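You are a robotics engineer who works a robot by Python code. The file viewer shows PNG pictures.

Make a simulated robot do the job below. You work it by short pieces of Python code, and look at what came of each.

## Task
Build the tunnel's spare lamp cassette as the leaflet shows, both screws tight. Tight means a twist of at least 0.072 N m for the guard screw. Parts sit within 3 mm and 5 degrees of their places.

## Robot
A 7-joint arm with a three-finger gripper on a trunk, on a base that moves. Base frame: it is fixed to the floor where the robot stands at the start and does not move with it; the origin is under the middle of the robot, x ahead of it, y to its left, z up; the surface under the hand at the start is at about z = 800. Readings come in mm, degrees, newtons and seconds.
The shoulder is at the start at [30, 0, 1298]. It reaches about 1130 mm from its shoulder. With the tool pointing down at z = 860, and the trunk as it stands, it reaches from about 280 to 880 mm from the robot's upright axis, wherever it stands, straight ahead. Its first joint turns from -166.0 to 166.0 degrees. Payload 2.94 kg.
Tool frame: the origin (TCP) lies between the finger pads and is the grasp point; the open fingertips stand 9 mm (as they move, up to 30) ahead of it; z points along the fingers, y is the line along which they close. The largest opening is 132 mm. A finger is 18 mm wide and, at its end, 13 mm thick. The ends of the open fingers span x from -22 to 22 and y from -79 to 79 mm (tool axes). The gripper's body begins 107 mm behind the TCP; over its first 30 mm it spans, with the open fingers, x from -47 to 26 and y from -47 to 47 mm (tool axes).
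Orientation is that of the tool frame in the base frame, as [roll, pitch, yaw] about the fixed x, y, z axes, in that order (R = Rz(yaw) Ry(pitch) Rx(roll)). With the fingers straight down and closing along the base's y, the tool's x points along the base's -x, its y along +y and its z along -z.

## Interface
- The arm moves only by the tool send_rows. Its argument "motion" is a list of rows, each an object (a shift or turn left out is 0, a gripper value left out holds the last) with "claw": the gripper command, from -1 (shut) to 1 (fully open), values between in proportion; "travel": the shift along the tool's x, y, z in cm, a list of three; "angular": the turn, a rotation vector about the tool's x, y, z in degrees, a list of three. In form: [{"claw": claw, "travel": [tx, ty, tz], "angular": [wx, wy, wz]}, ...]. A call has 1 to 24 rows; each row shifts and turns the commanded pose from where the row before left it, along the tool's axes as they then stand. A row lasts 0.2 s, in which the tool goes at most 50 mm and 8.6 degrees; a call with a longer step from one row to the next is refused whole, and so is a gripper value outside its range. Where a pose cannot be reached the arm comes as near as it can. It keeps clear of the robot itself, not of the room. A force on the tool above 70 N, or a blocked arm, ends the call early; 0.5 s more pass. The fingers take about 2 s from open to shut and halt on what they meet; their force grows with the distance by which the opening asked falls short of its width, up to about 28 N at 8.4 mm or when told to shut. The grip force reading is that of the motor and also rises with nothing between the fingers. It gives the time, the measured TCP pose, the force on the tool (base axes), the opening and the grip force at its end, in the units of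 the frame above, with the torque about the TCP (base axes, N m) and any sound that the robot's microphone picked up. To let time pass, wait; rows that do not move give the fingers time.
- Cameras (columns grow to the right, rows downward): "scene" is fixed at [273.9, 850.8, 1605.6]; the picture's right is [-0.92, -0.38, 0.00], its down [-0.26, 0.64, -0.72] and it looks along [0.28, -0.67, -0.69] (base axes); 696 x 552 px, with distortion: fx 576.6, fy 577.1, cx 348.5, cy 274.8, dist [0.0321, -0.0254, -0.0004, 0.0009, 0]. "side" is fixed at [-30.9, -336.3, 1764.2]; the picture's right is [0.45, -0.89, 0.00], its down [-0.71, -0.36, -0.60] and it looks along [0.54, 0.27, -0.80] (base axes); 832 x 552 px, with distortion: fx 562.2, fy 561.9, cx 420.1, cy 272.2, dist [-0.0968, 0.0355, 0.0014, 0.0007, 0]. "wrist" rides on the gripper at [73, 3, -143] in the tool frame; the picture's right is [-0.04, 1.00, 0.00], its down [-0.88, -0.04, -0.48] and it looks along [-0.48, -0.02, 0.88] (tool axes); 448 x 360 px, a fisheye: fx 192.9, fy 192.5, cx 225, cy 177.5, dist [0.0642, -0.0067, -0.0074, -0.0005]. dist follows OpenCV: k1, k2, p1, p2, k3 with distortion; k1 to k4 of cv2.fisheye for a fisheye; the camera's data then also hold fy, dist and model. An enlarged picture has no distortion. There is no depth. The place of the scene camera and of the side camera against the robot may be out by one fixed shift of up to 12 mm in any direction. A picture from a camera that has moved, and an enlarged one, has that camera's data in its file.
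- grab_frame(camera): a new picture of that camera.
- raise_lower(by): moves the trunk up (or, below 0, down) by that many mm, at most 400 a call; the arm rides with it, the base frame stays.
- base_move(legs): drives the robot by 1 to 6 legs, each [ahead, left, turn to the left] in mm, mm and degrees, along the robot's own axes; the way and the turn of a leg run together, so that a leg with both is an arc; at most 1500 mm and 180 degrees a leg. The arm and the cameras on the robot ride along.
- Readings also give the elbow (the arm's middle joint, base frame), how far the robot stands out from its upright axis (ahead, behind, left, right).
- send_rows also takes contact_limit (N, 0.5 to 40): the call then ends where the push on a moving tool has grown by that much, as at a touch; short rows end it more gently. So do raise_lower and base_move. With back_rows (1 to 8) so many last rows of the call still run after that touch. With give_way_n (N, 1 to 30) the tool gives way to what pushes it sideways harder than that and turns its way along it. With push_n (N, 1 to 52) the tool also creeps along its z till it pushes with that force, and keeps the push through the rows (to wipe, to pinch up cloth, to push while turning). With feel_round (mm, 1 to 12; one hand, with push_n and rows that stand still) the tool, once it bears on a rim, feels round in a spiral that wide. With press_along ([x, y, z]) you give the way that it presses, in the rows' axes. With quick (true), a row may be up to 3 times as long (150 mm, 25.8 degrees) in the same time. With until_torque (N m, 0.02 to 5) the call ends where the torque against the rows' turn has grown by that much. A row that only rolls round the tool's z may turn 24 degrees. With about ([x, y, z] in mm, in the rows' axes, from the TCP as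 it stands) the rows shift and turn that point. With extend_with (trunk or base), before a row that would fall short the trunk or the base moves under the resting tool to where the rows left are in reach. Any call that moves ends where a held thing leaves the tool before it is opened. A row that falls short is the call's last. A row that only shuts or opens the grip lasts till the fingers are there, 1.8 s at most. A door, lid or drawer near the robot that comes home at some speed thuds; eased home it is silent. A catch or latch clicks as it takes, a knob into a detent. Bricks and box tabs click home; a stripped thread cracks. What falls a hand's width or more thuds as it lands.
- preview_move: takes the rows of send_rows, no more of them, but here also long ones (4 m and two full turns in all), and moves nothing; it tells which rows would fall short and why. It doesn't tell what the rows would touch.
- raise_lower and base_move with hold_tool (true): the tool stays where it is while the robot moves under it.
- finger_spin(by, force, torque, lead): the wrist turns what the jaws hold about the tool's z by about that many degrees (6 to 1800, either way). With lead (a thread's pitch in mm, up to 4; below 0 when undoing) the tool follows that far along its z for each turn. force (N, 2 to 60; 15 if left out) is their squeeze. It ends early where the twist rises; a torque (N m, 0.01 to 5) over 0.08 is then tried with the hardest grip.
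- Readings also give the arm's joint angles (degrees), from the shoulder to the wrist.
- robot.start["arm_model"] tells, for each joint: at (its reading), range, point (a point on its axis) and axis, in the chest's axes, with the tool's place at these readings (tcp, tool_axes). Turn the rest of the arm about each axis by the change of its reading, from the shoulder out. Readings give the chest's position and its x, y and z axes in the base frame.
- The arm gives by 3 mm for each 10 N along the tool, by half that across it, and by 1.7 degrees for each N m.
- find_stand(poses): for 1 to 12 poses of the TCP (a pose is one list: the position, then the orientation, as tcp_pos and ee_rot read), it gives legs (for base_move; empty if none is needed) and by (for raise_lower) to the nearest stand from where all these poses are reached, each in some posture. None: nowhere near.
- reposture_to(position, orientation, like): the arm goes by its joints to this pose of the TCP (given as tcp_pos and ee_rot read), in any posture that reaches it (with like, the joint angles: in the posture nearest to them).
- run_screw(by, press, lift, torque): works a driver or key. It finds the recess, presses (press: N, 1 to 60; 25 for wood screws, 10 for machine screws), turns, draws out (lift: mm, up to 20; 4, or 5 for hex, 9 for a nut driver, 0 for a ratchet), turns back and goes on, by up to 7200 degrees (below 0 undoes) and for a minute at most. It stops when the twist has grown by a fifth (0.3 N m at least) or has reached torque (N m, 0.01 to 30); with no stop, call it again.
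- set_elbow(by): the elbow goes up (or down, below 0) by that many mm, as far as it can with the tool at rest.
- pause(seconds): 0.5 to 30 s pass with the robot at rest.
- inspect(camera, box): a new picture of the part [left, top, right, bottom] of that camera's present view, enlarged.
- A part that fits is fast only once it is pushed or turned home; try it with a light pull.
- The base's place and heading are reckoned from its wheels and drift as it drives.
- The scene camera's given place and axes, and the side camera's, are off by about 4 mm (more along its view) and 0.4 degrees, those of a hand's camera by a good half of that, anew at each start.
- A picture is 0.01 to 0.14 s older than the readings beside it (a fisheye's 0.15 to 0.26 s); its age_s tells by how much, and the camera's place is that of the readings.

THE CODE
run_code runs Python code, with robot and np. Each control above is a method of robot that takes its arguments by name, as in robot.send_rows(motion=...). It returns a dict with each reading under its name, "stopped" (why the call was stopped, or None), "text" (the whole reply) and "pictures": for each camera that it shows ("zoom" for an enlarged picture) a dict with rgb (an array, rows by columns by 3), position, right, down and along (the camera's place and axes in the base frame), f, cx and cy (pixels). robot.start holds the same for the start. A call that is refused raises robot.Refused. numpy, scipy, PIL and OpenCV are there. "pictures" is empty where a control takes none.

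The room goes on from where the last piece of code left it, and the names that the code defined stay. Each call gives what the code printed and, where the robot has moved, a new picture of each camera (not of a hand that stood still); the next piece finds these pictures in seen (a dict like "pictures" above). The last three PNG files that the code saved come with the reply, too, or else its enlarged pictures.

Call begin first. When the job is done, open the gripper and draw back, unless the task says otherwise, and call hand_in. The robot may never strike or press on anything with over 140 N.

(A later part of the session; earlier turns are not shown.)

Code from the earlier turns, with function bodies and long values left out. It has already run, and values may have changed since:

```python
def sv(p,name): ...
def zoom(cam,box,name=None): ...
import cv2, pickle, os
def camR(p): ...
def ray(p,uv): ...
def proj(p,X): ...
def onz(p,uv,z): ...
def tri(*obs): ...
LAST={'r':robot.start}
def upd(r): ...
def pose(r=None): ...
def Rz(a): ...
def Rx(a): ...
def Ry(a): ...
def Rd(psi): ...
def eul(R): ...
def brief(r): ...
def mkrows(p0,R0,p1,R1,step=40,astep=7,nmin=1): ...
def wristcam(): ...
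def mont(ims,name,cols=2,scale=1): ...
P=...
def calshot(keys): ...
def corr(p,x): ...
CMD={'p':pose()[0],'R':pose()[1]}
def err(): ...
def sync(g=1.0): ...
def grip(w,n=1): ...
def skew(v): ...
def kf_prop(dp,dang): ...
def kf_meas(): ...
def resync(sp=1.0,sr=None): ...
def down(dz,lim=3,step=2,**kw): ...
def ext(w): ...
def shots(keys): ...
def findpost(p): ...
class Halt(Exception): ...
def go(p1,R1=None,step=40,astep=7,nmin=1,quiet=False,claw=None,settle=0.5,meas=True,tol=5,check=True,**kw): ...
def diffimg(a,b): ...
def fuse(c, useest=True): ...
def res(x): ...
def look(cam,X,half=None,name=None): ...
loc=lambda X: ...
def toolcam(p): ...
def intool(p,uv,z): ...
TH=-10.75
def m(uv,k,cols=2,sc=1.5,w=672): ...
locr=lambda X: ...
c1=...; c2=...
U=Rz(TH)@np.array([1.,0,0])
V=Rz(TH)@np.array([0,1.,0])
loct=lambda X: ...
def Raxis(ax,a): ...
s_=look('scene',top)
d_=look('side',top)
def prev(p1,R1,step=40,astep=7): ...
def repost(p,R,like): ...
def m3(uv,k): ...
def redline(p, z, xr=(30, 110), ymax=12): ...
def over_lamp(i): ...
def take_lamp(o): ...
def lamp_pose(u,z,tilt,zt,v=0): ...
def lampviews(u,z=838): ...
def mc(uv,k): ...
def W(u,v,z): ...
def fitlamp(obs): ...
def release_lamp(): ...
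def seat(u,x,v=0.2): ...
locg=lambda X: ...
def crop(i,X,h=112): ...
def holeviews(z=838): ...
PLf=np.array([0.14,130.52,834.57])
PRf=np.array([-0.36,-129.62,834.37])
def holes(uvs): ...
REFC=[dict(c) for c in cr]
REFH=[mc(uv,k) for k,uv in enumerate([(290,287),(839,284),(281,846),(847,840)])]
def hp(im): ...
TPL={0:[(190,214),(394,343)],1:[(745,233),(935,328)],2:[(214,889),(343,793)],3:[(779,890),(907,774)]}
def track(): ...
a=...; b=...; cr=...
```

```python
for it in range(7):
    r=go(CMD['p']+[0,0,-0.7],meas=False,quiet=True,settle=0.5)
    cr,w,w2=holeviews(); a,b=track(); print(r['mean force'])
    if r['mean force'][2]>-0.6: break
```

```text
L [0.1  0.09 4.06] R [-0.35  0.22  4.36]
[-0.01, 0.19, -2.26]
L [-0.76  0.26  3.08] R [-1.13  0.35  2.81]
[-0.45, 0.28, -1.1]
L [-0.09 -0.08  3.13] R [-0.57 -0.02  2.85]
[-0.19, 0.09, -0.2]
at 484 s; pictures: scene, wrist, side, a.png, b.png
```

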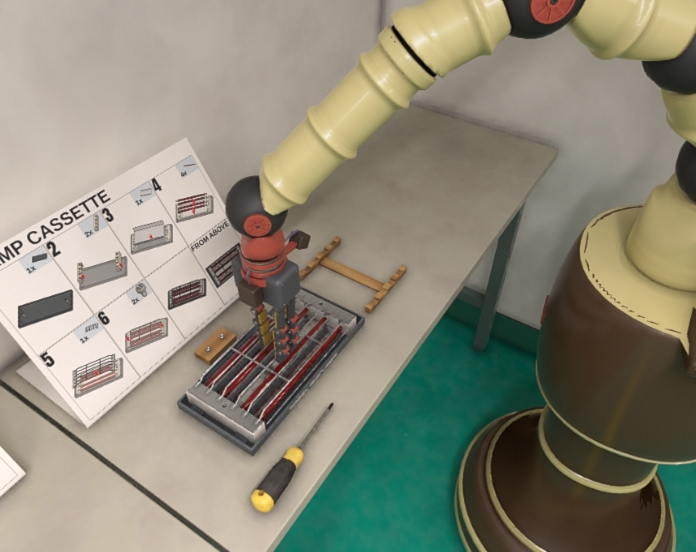

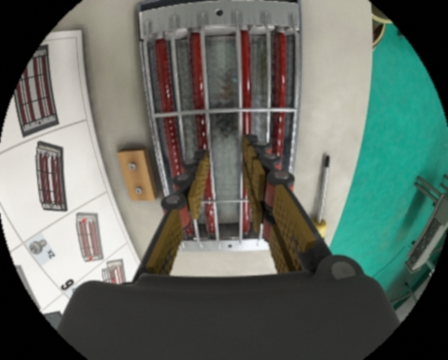

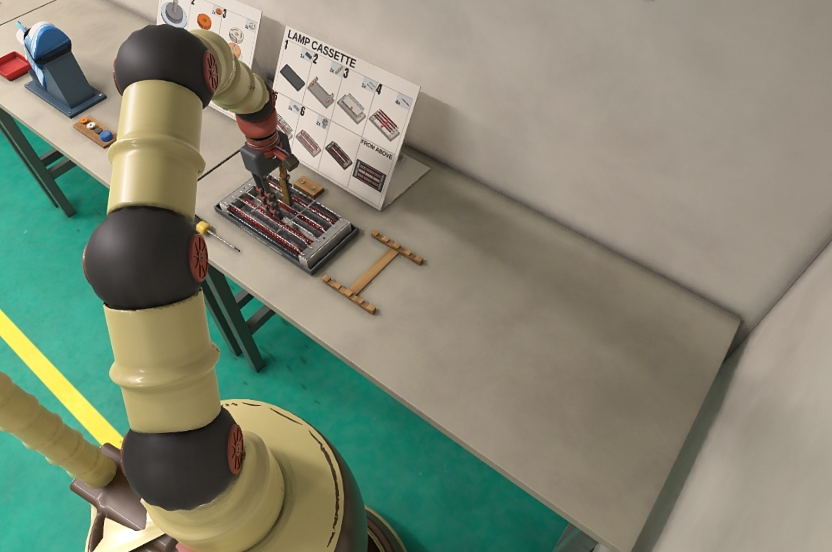

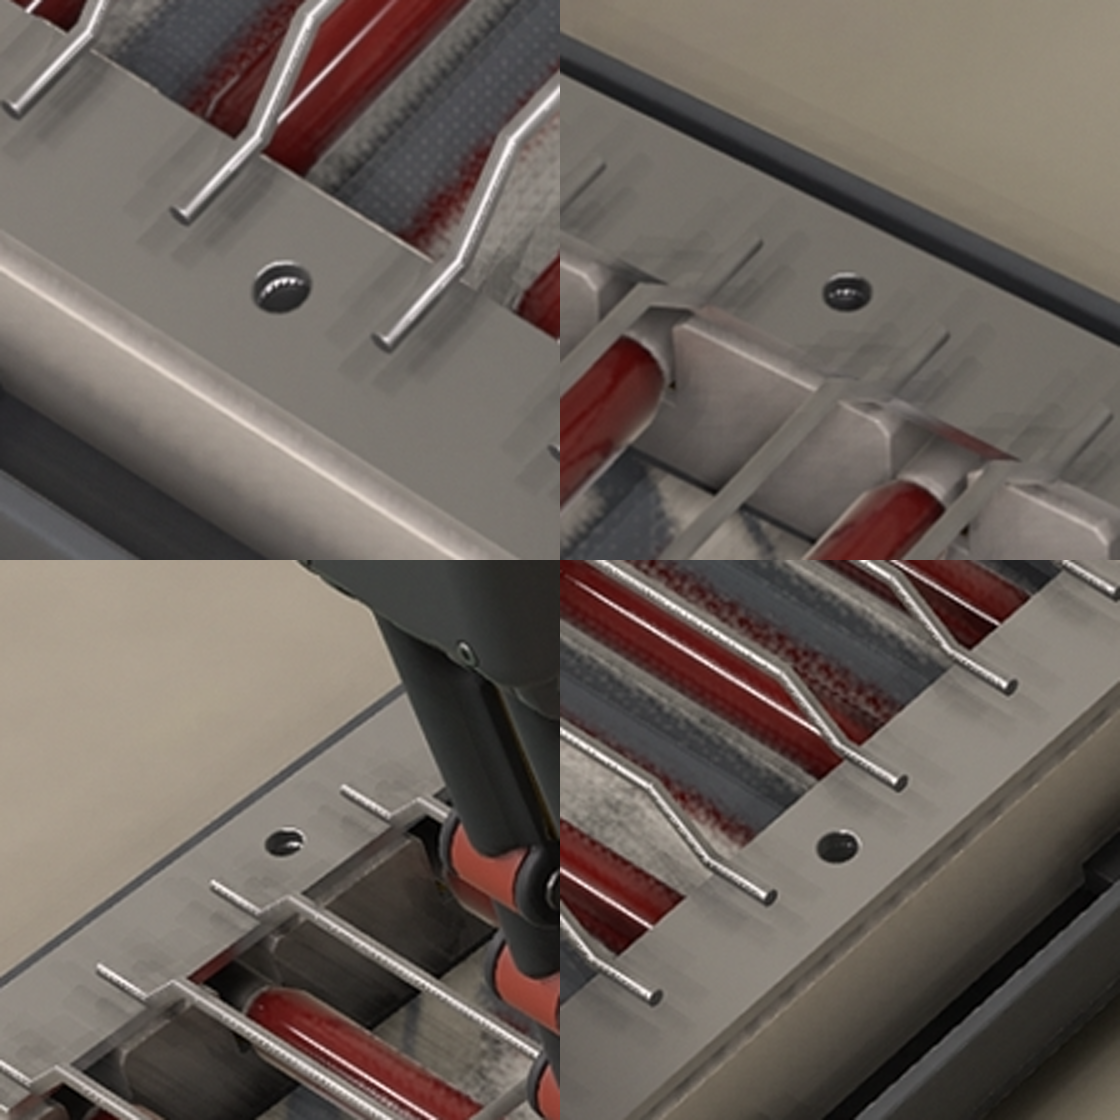

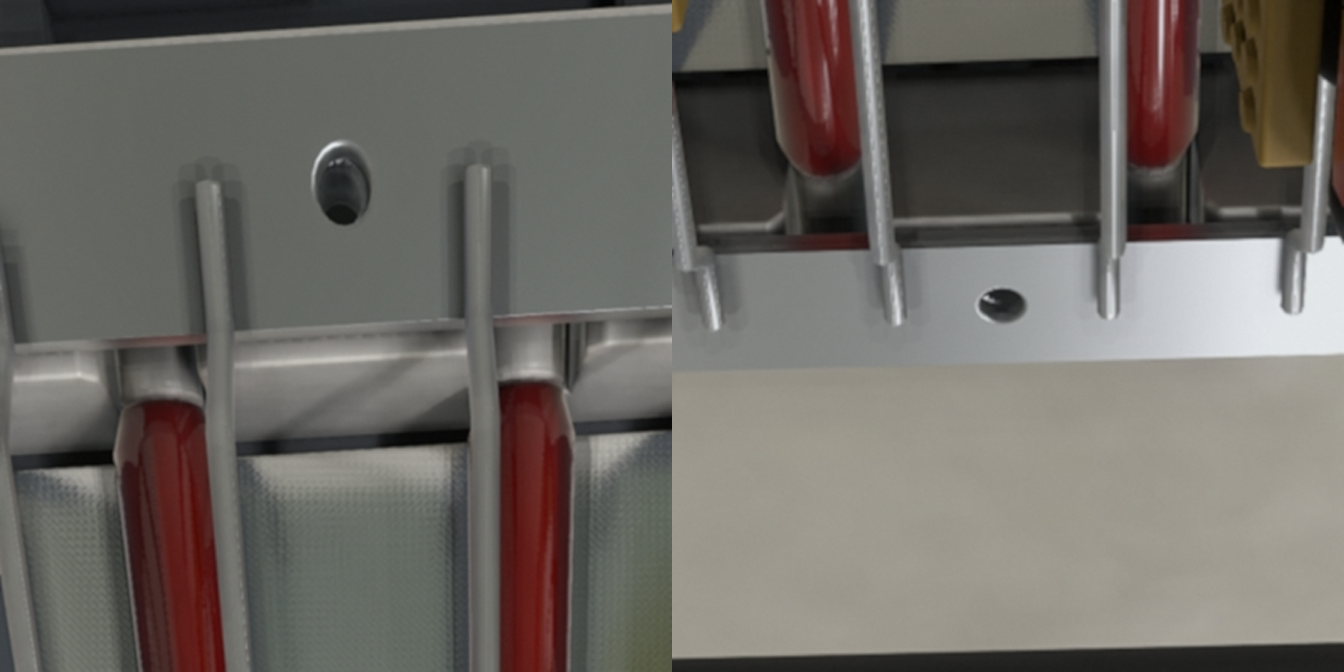

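```python
for it in range(3):
    r=go(CMD['p']+U*0.15,meas=False,quiet=True,settle=0.5)
    cr,w,w2=holeviews(); a,b=track(); print(r['mean force'])
    if (a[0]+b[0])/2>-0.2: break
grip(38)
cr,w,w2=holeviews(); a,b=track()
go(CMD['p']+[0,0,14],step=3,contact_limit=3)
go(CMD['p']+[0,0,25],step=10)
cr,w,w2=holeviews(); a,b=track()
go(W(-4.5,130+73,895),Rd(TH+90)); hL=look('wrist',W(0,130,837),30)
go(W(-4.5,-130+73,895),Rd(TH+90)); hR=look('wrist',W(0,-130,837),30)
mont([crop(hL,W(0,130,837),75),crop(hR,W(0,-130,837),75)],'b.png',2,4)
```

```text
L [-0.09 -0.08  3.13] R [-0.57 -0.02  2.85]
[0.27, -0.15, -0.07]
L [-0.26 -0.03  3.09] R [-0.62  0.    2.86]
[0.22, -0.21, 0.03]
L [-0.25 -0.07  3.04] R [-0.59  0.03  2.82]
[-0.13, -0.31, -0.05]
t 487.2 p [611.3, 339.4, 871.7] rot [-179.7, 0.0, -100.9] F [-0.4, 0.4, 0.2] T [-0.02, -0.01, 0.0] w 38.4 g 0.0 stop None
    mean force: [-0.34, -0.07, 0.33] | joints allow a turn about the tool's z of: [220.0, -120.0]
L [ 0.44 -0.06  3.06] R [-0.1   0.04  2.8 ]
est [612.42 339.41 885.58] err [ 2.01  0.24 -0.2 ] [ 0.   -0.26 -0.14] F [-0.13, 0.0, 0.11] w 38.4 g 0.0
est [611.65 338.91 911.08] err [-2.02 -1.31  1.32] [ 0.   -0.23 -0.12] F [-0.07, 0.38, -0.03] w 38.4 g 0.1
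L [ 0.44 -0.06  3.06] R [-0.1   0.04  2.8 ]
est [644.88 540.01 893.93] err [ 1.05  0.63 -2.6 ] [-0.06 -0.29 -0.15] F [0.16, 0.18, 0.04] w 38.4 g 0.0
est [594.91 284.77 895.12] err [-2.25  0.97  0.3 ] [ 0.1  -0.02 -0.05] F [0.28, 0.03, -0.23] w 38.4 g 0.1
at 495 s; pictures: scene, wrist, side, a.png, b.png
```

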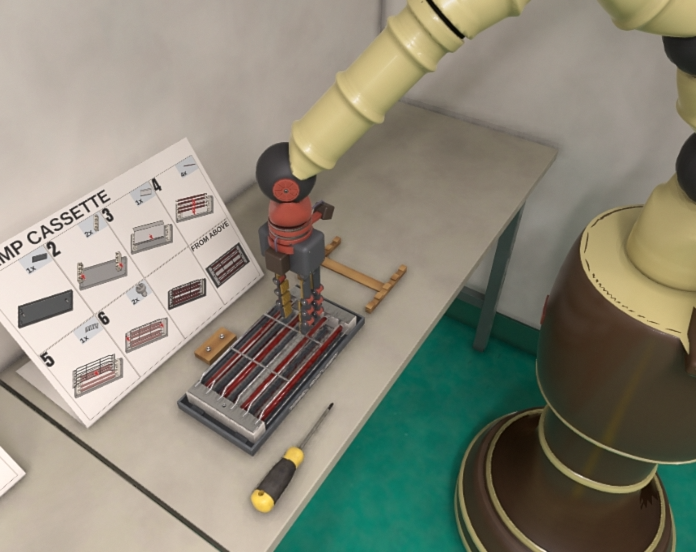

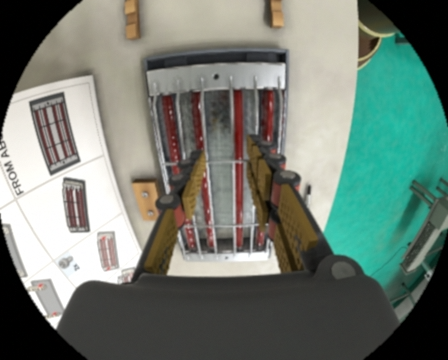

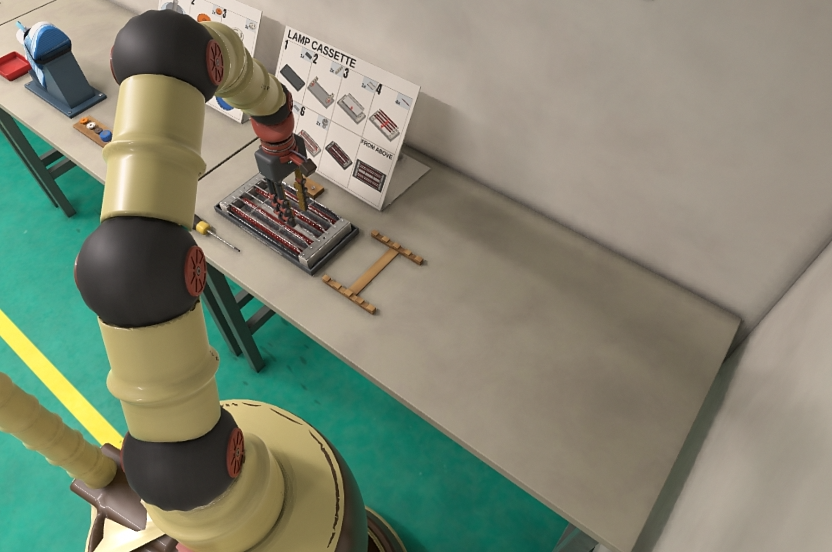

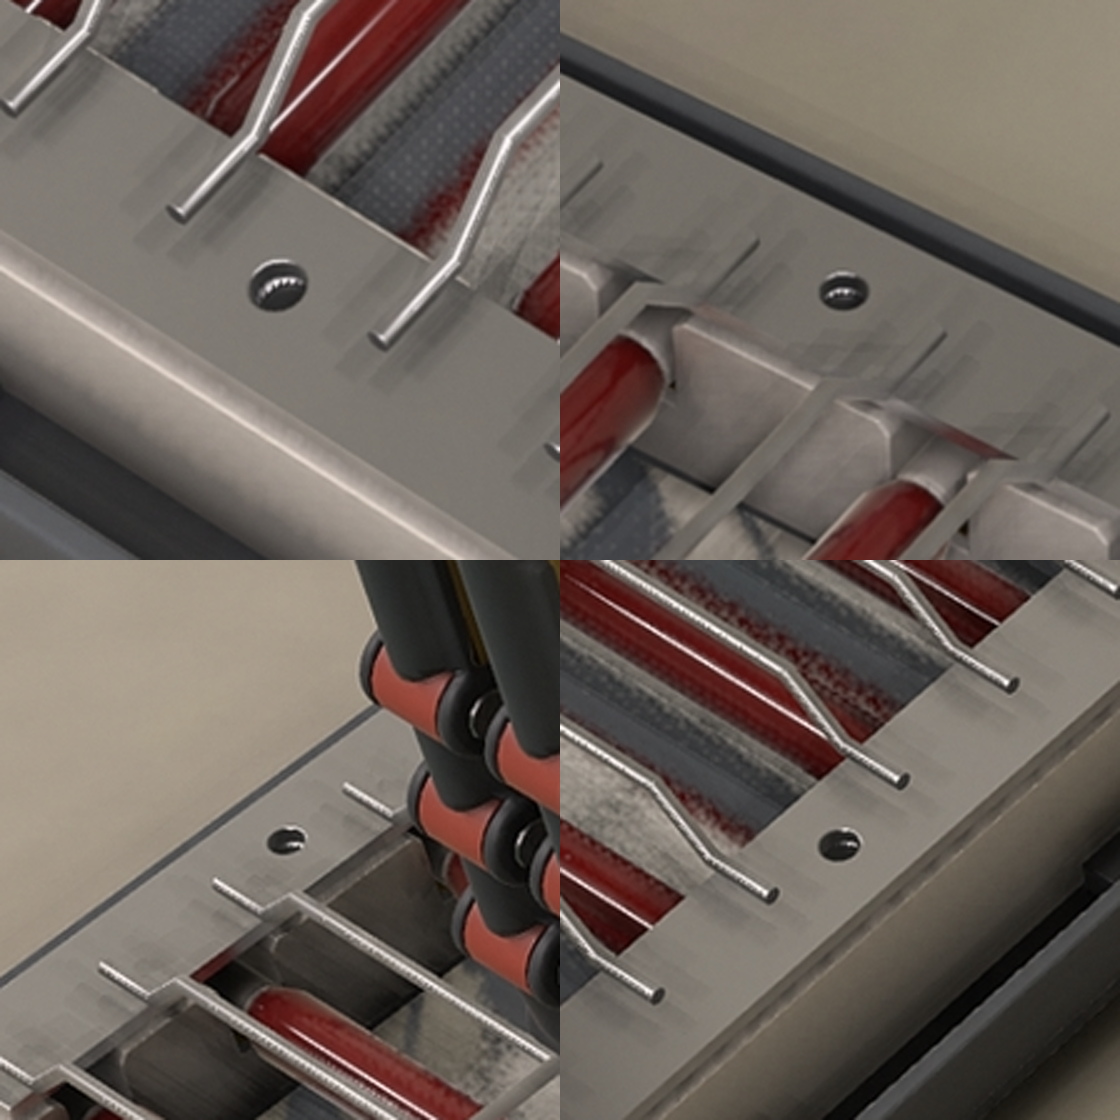

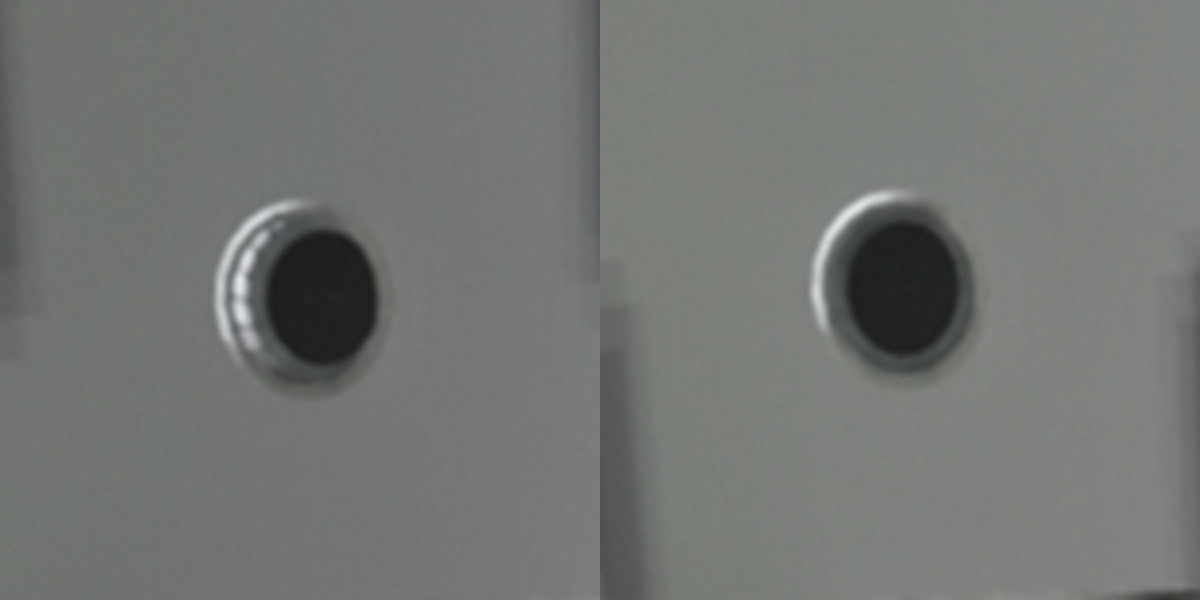

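```python
SC=(P['s1']+P['s2'])/2
go([680,350,900],Rd(TH),claw=0.2)
go(np.r_[SC[:2],868]-U*25,Rd(TH))
q1=look('wrist',SC,30)
go(np.r_[SC[:2],880]+U*15,Rd(TH))
q2=look('wrist',SC,30)
s_=look('scene',SC); d_=look('side',SC)
mont([q1,q2],'a.png',2,1.7); c1=crop(s_,SC); c2=crop(d_,SC); mont([c1,c2],'b.png',2,3)
```

```text
est [679.37 350.72 899.99] err [-1.5  1.7  0. ] [-0.18  0.14  0.05] F [-0.14, -0.34, -0.45] w 79.4 g 0.1
t: 500.1
tcp_pos: [703.9, 357.7, 872.7]
ee_rot: [179.4, -0.3, 169.5]
force: [-2.3, 2.4, 6.0]
mean force: [-2.1, 1.23, 6.12]
wrist_torque: [0.25, 0.11, 0.07]
gripper_width: 80.0
grasp_force: 1.4
joint angles: [-27.7, 49.2, 17.7, 57.5, 0.8, 55.0, 37.8]
elbow: [376.6, 179.9, 1344.0]
trunk travel left (down, up): [-213.0, 327.0]
robot x, y, heading: [-1.4, 3.9, -0.1]
stands out: [768.0, 270.0, 422.0, 270.0]
chest position: [6.1, 4.4, 1148.7]
chest axes: [[1.0, 0.0, -0.0052], [0.0, 1.0, -0.0036], [0.0052, 0.0036, 1.0]]
Traceback (most recent call last):
  File "code67", line 4, in <module>
    go(np.r_[SC[:2],868]-U*25,Rd(TH))
    ~~^^^^^^^^^^^^^^^^^^^^^^^^^^^^^^^
  File "code14", line 28, in go
    if np.linalg.norm(e[0])>tol or np.linalg.norm(e[1])>2: print(r['text']); raise Halt('pose error %s %s'%e)
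                                                                             ^^^^^^^^^^^^^^^^^^^^^^^^^^^^^^^^
Halt: pose error [1.01 1.82 4.7 ] [0.65 0.18 0.25]
at 500 s; pictures: scene, wrist, side
```

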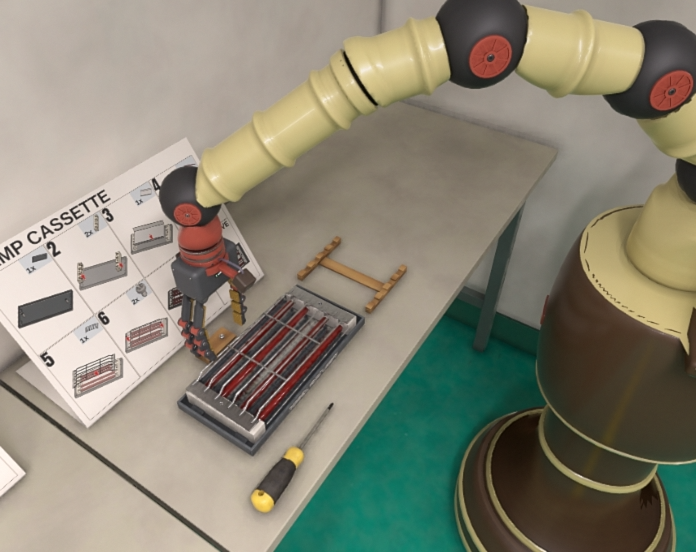

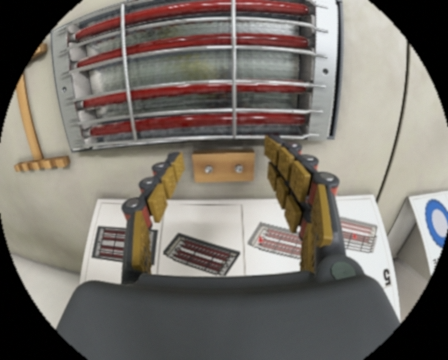

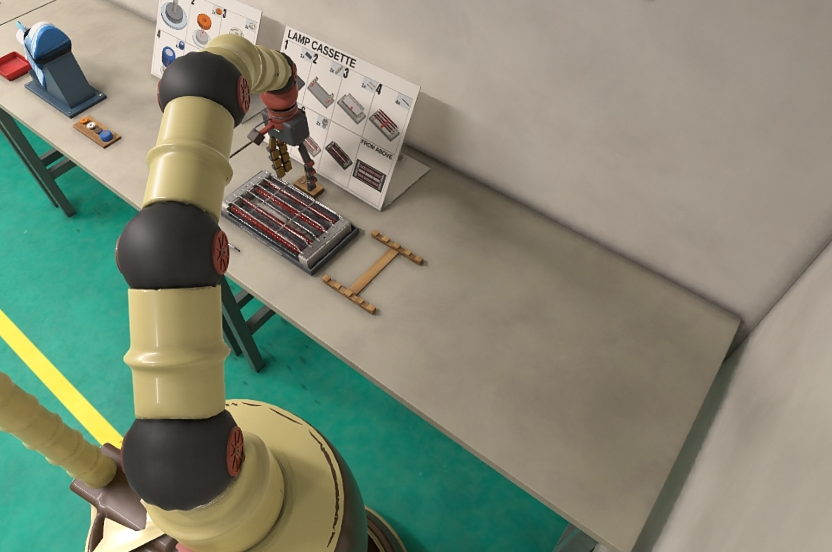

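```python
go(CMD['p']+[0,0,12]+U*1,step=2)
go(CMD['p']+[0,0,20],step=8)
cr,w,w2=holeviews(); 
try: a,b=track()
except Exception as e: print(e)
```

```text
est [704.18 355.49 880.39] err [ 1.02 -0.69  1.3 ] [0.02 0.1  0.15] F [0.12, -0.04, 0.27] w 79.1 g 0.0
est [704.02 355.07 900.23] err [-0.68 -1.79 -0.69] [0.02 0.09 0.13] F [0.14, -0.37, -0.04] w 79.1 g 0.1
track doubt 1 [array([0. , 1.5]), array([-1.5,  3. ])]
track doubt 3 [array([-2.  , -0.25]), array([-0.25,  0.75])]
L [ 1.39 -0.65  1.15] R [0.86 0.13 2.76]
at 504 s; pictures: scene, wrist, side, a.png, b.png
```

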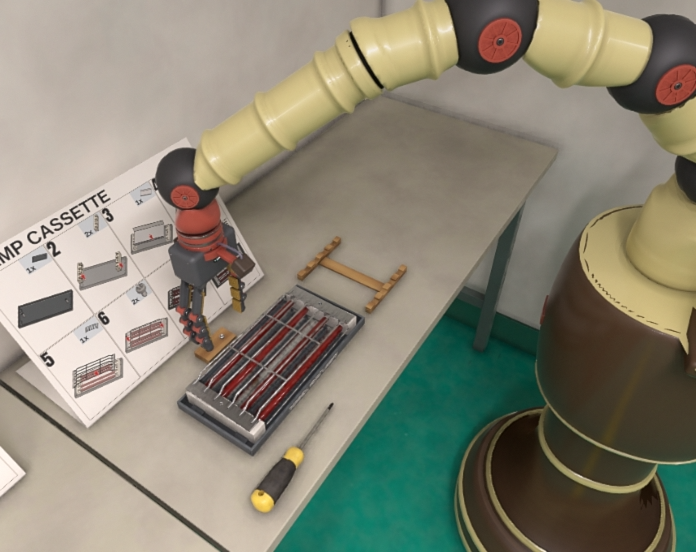

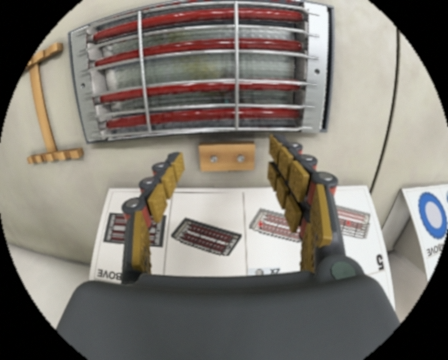

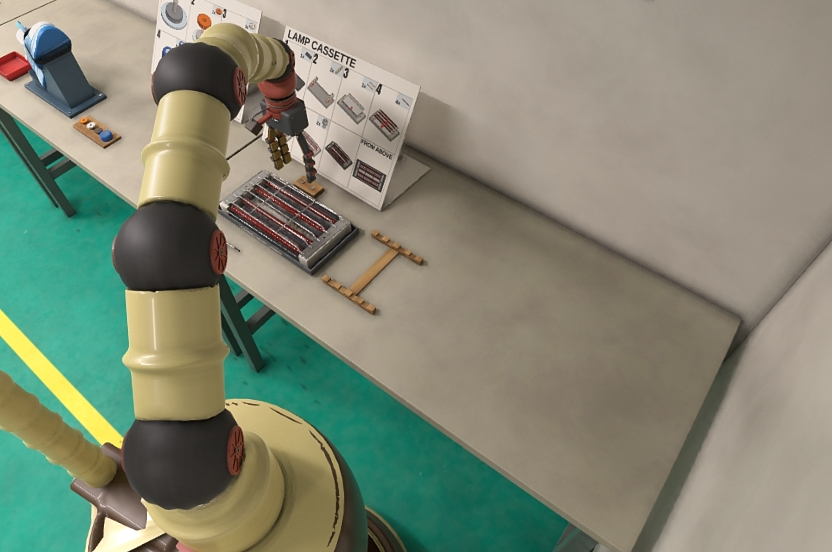

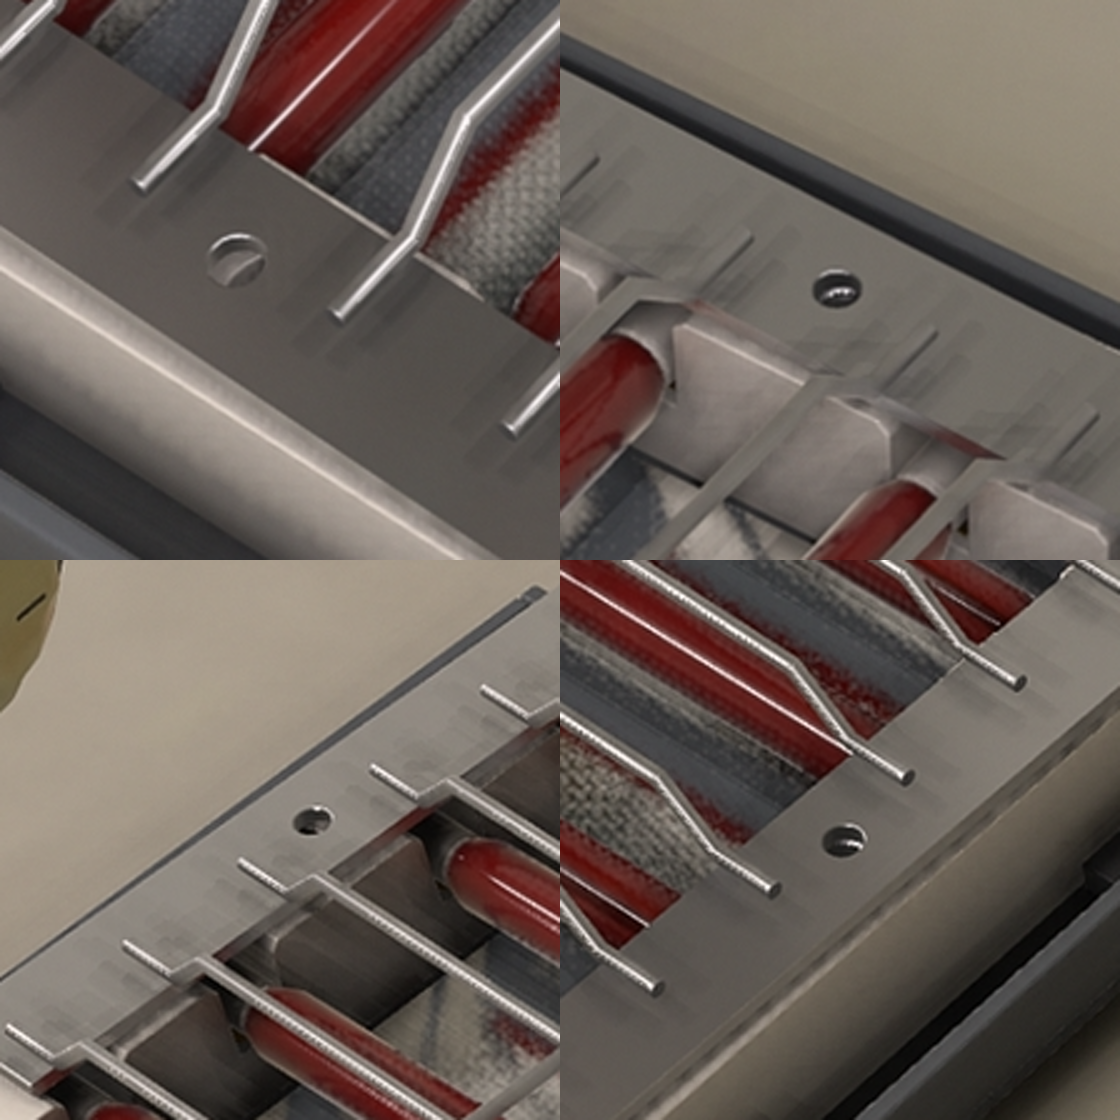

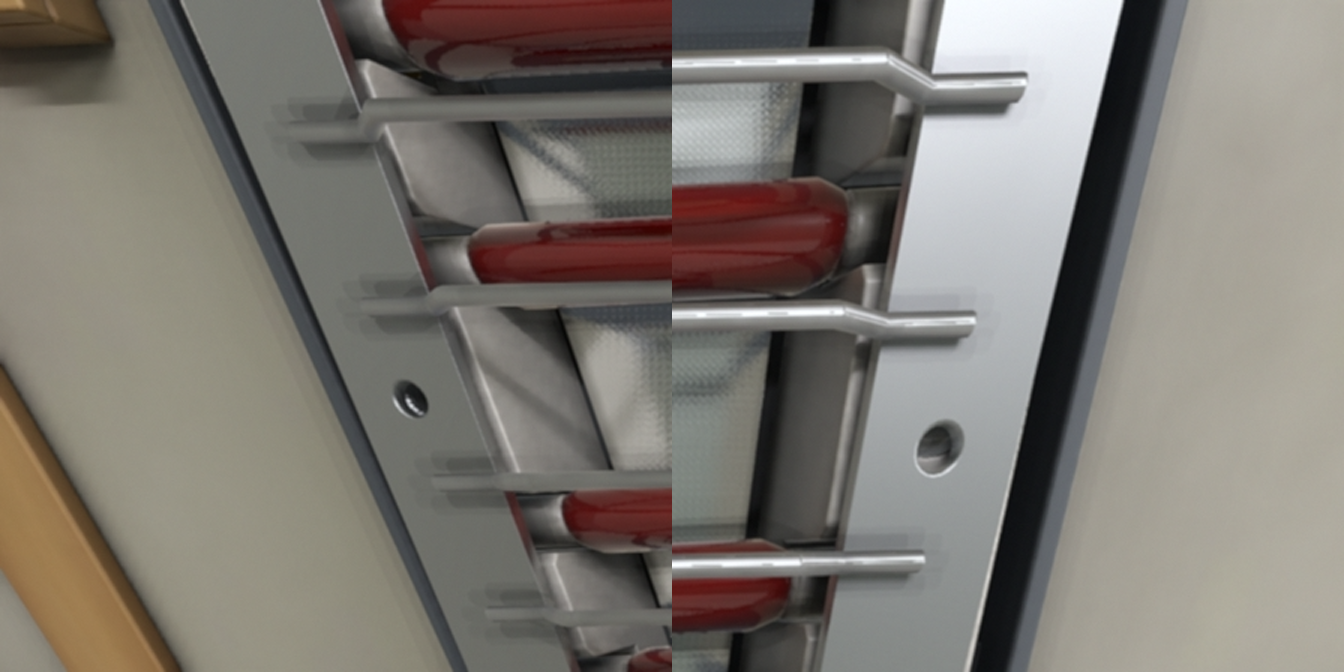

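```python
a,b=holes([(236,259),(837,289),(313,820),(844,840)])
cen=(a+b)/2; yaw=-np.degrees((a[0]-b[0])/260); print(cen,yaw)
go(W(cen[0],cen[1],905),Rd(TH+90+yaw),claw=38/66-1)
go(W(cen[0],cen[1],887),step=6,contact_limit=3)
w=look('wrist',W(0,0,849),55); mont([w],'a.png',1,1.5)
tc=toolcam(w); zt=CMD['p'][2]-849
print([proj(tc,[x,y+0.4,zt])*1.5 for x in (45,) for y in (-14,14)])
```

```text
L [ 6.37 -0.09  2.99] [0.29, 0.29] R [0.87 0.15 2.89] [0.25, 0.25]
[3.62 0.03 2.94] -1.211995758453018
est [614.8  338.66 905.63] err [ 0.74 -0.55  2.  ] [-0.08 -0.39  0.06] F [-0.23, -0.1, -0.18] w 38.6 g 0.0
est [614.65 338.83 887.18] err [ 0.34 -0.05  0.7 ] [-0.06 -0.32  0.05] F [-0.01, -0.21, 0.08] w 38.6 g 0.1
[array([207.84,  85.4 ]), array([389.12,  77.17])]
at 509 s; pictures: scene, wrist, side, a.png
```

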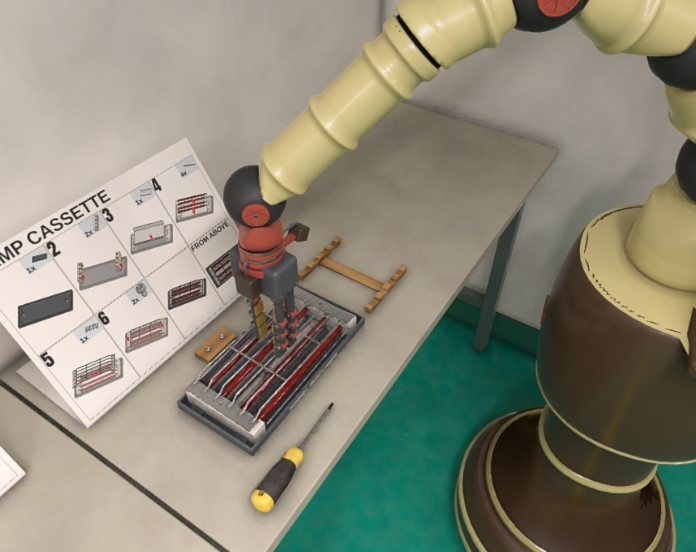

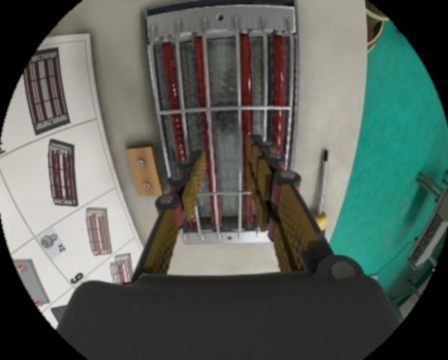

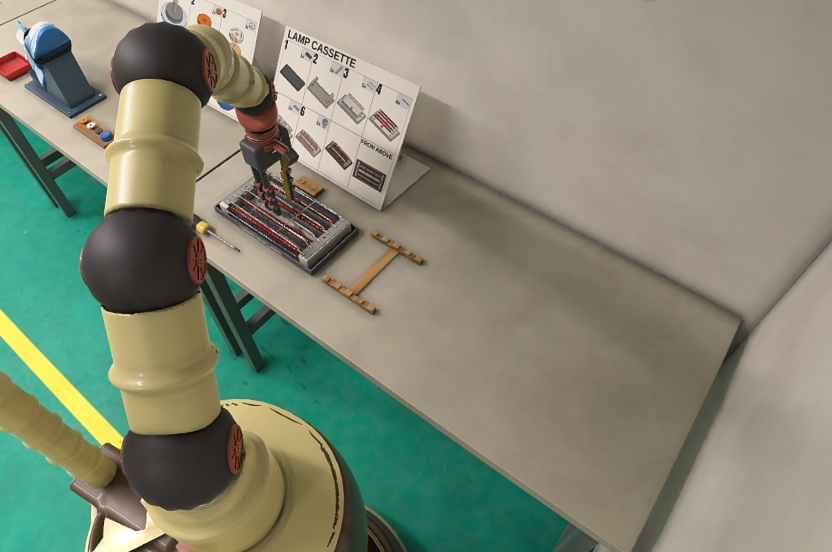

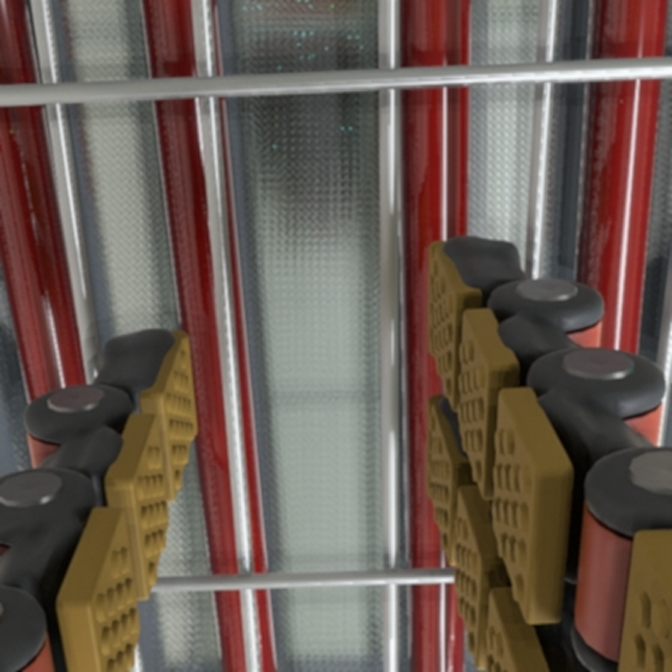

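```python
r=go([CMD['p'][0],CMD['p'][1],873],step=2.5,contact_limit=3)
if r['stopped']: raise Halt('touch')
r=grip(25); r=upd(robot.pause(seconds=0.5)); brief(r)
if not 29<r['gripper_width']<33: raise Halt('width')
go(CMD['p']+[0,0,2.5],step=1,meas=False)
go(CMD['p']-U*cen[0],Rz(-yaw)@CMD['R'],nmin=4,meas=False)
def servo_guard(n=10):
    global cr,w,w2
    for it in range(n):
        cr,w,w2=holeviews(); a,b=track()
        dc=-(a+b)/2; dyaw=np.degrees((a[0]-b[0])/260)
        if max(abs(a[0]),abs(b[0]))<0.32 and abs(dc[1])<0.3: print('ok'); return a,b
        if np.abs(dc[:2]).max()>2.5: raise Halt('far')
        dy=float(np.clip(dyaw*0.6,-0.15,0.15)) if abs(dyaw)>0.1 else 0
        go(CMD['p']+0.6*(U*dc[0]+V*dc[1]),Rz(dy)@CMD['R'],nmin=2,meas=False,settle=0.5,quiet=True)
    return a,b
a,b=servo_guard()
```

```text
est [614.88 338.73 872.82] err [ 1.15 -0.53 -0.9 ] [-0.06 -0.32  0.05] F [0.31, 0.16, -0.01] w 38.6 g 0.1
t 512.4 p [615.9, 338.1, 872.0] rot [-179.7, -0.1, -101.9] F [0.5, -0.9, -0.6] T [-0.02, -0.04, -0.03] w 31.6 g 21.7 stop None
    mean force: [-0.14, -0.14, -0.18] | joints allow a turn about the tool's z of: [220.0, -120.0]
t 512.9 p [615.4, 338.1, 872.0] rot [-179.7, -0.1, -101.9] F [0.0, 0.5, -0.7] T [-0.09, 0.02, 0.0] w 31.6 g 21.8 stop None
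    mean force: [0.53, -0.28, 0.31]
est [614.88 338.73 875.32] err [ 0.32  0.27 -1.42] [-0.1  -0.    0.04] F [-0.05, 0.23, -2.42] w 31.6 g 21.1
est [611.33 339.4  875.32] err [-2.03 -0.5   0.18] [-0.06  0.19  0.03] F [0.1, 0.09, -2.33] w 31.6 g 21.5
L [-1.62 -0.39  5.81] R [-0.63 -0.32  5.43]
L [-1.   -0.07  6.59] R [0.09 0.1  6.13]
L [0.3  0.63 6.01] R [-0.9   0.74  5.88]
L [ 0.58 -0.32  5.59] R [-0.66 -0.23  5.46]
L [-0.34  0.41  6.3 ] R [0.73 0.5  5.2 ]
L [-0.34  0.39  6.32] R [0.7  0.46 5.24]
L [1.32 0.09 6.46] R [0.12 0.2  5.75]
L [0.54 0.11 6.69] R [-0.61  0.23  5.98]
L [-0.03 -0.13  5.88] R [ 1.03 -0.01  5.47]
L [-0.75 -0.1   6.02] R [0.27 0.02 5.7 ]
at 527 s; pictures: scene, wrist, side, a.png, b.png
```

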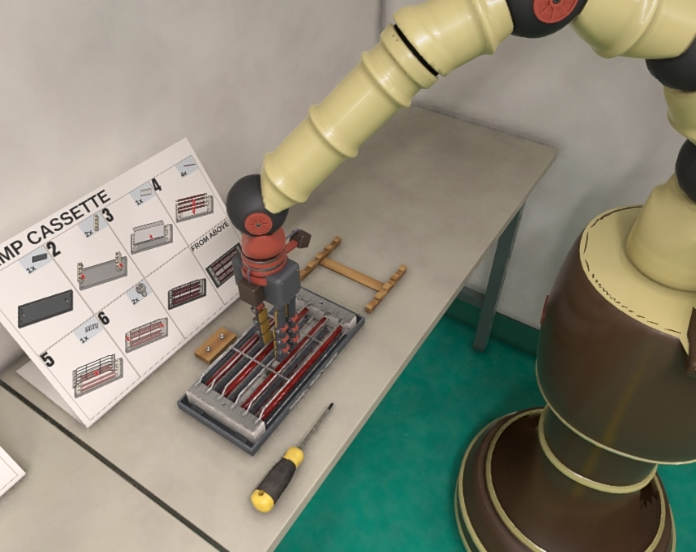

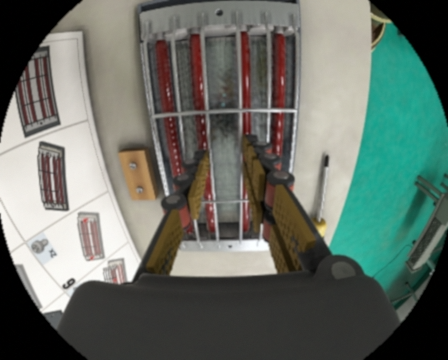

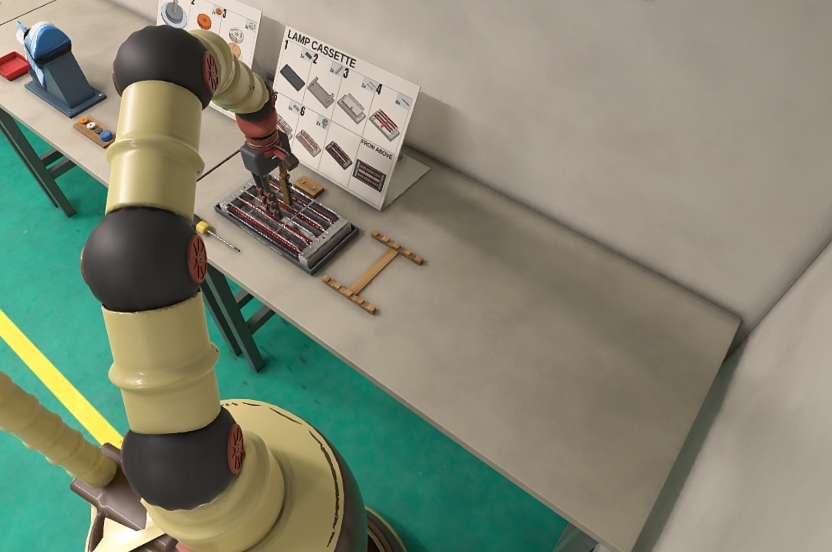

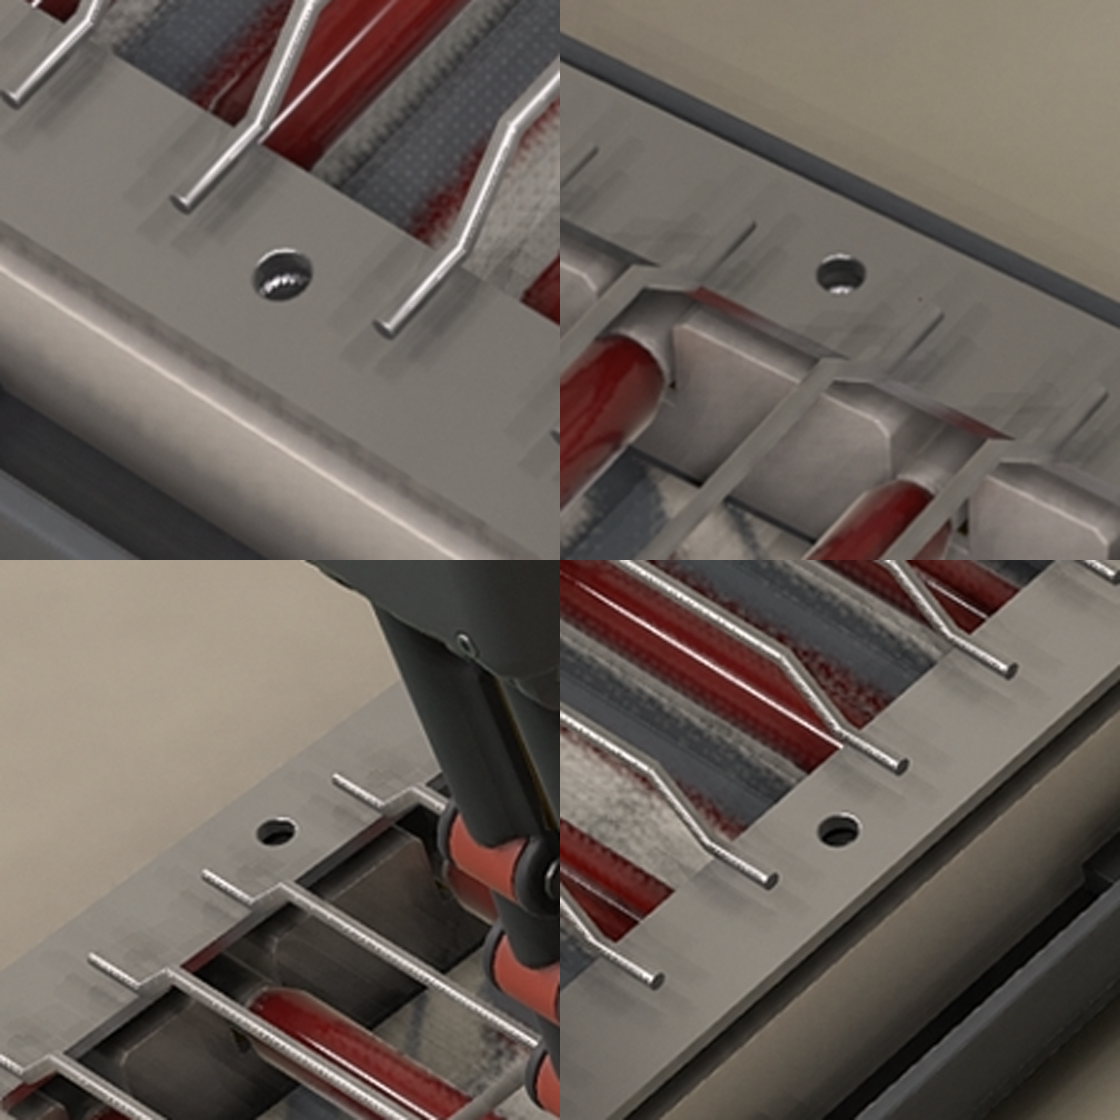

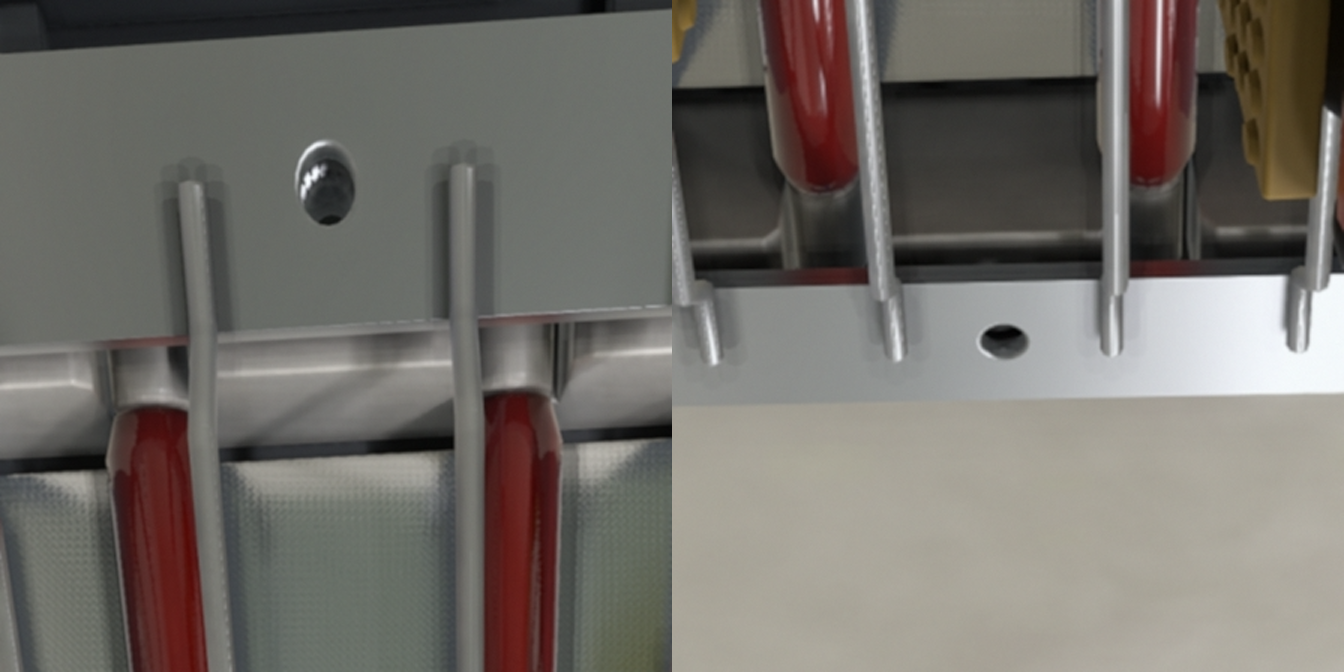

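```python
def setdown():
    global cr,w,w2
    for it in range(9):
        r=go(CMD['p']+[0,0,-0.7],meas=False,quiet=True,settle=0.5)
        if r['mean force'][2]>-0.7: break
    cr,w,w2=holeviews(); print('down',r['mean force']); return track()
a,b=setdown()
grip(38)
go(CMD['p']+V*4,nmin=3,meas=False)
r=grip(25); r=upd(robot.pause(seconds=0.5)); brief(r)
go(CMD['p']+[0,0,1.8],step=1,meas=False)
a,b=servo_guard(8)
```

```text
down [0.06, -0.18, -0.54]
L [ 0.19 -0.84  3.04] R [-1.02 -0.74  2.84]
t 533.4 p [610.8, 339.2, 871.1] rot [180.0, -0.3, -101.1] F [0.2, -0.5, -0.2] T [0.0, -0.04, 0.0] w 38.0 g 0.1 stop None
    mean force: [0.19, -0.42, 0.69] | joints allow a turn about the tool's z of: [220.0, -120.0]
est [612.3  342.57 871.82] err [-0.4   1.13 -0.42] [-0.18  0.12 -0.14] F [-0.26, -0.19, 0.2] w 38.0 g 0.0
t 536.3 p [611.4, 343.6, 871.5] rot [179.8, 0.2, -101.1] F [0.0, 1.3, -0.2] T [-0.04, 0.12, -0.03] w 31.6 g 21.8 stop None
    mean force: [0.0, 0.18, 0.35] | joints allow a turn about the tool's z of: [220.0, -120.0]
t 536.8 p [611.8, 343.8, 871.5] rot [179.7, 0.2, -101.1] F [-0.4, -0.1, 0.1] T [0.04, 0.02, 0.03] w 31.6 g 16.2 stop None
    mean force: [-0.55, -0.69, 0.3]
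est [612.3  342.57 873.62] err [-0.4  -0.77 -0.72] [ 0.25  0.24 -0.14] F [0.05, 0.16, -2.2] w 31.6 g 16.7
L [-0.1  -0.22  4.27] R [-1.39 -0.09  4.19]
L [ 0.45 -0.44  4.72] R [-0.8  -0.35  4.52]
L [-0.14 -0.24  3.86] R [ 0.79 -0.19  4.06]
L [-0.14 -0.28  3.91] R [ 0.79 -0.19  4.06]
L [-0.14 -0.24  3.86] R [ 0.8  -0.16  4.  ]
track doubt 0 [array([-7.25, -3.5 ]), array([-8.25, -2.25])]
L [0.91 0.31 4.07] R [-0.37  0.45  4.41]
track doubt 0 [array([-5.5, -2.5]), array([-6.25, -1.25])]
L [0.13 0.38 4.35] R [-1.13  0.47  4.73]
L [-0.    0.11  4.12] R [0.29 0.17 4.09]
ok
at 546 s; pictures: scene, wrist, side, a.png, b.png
```

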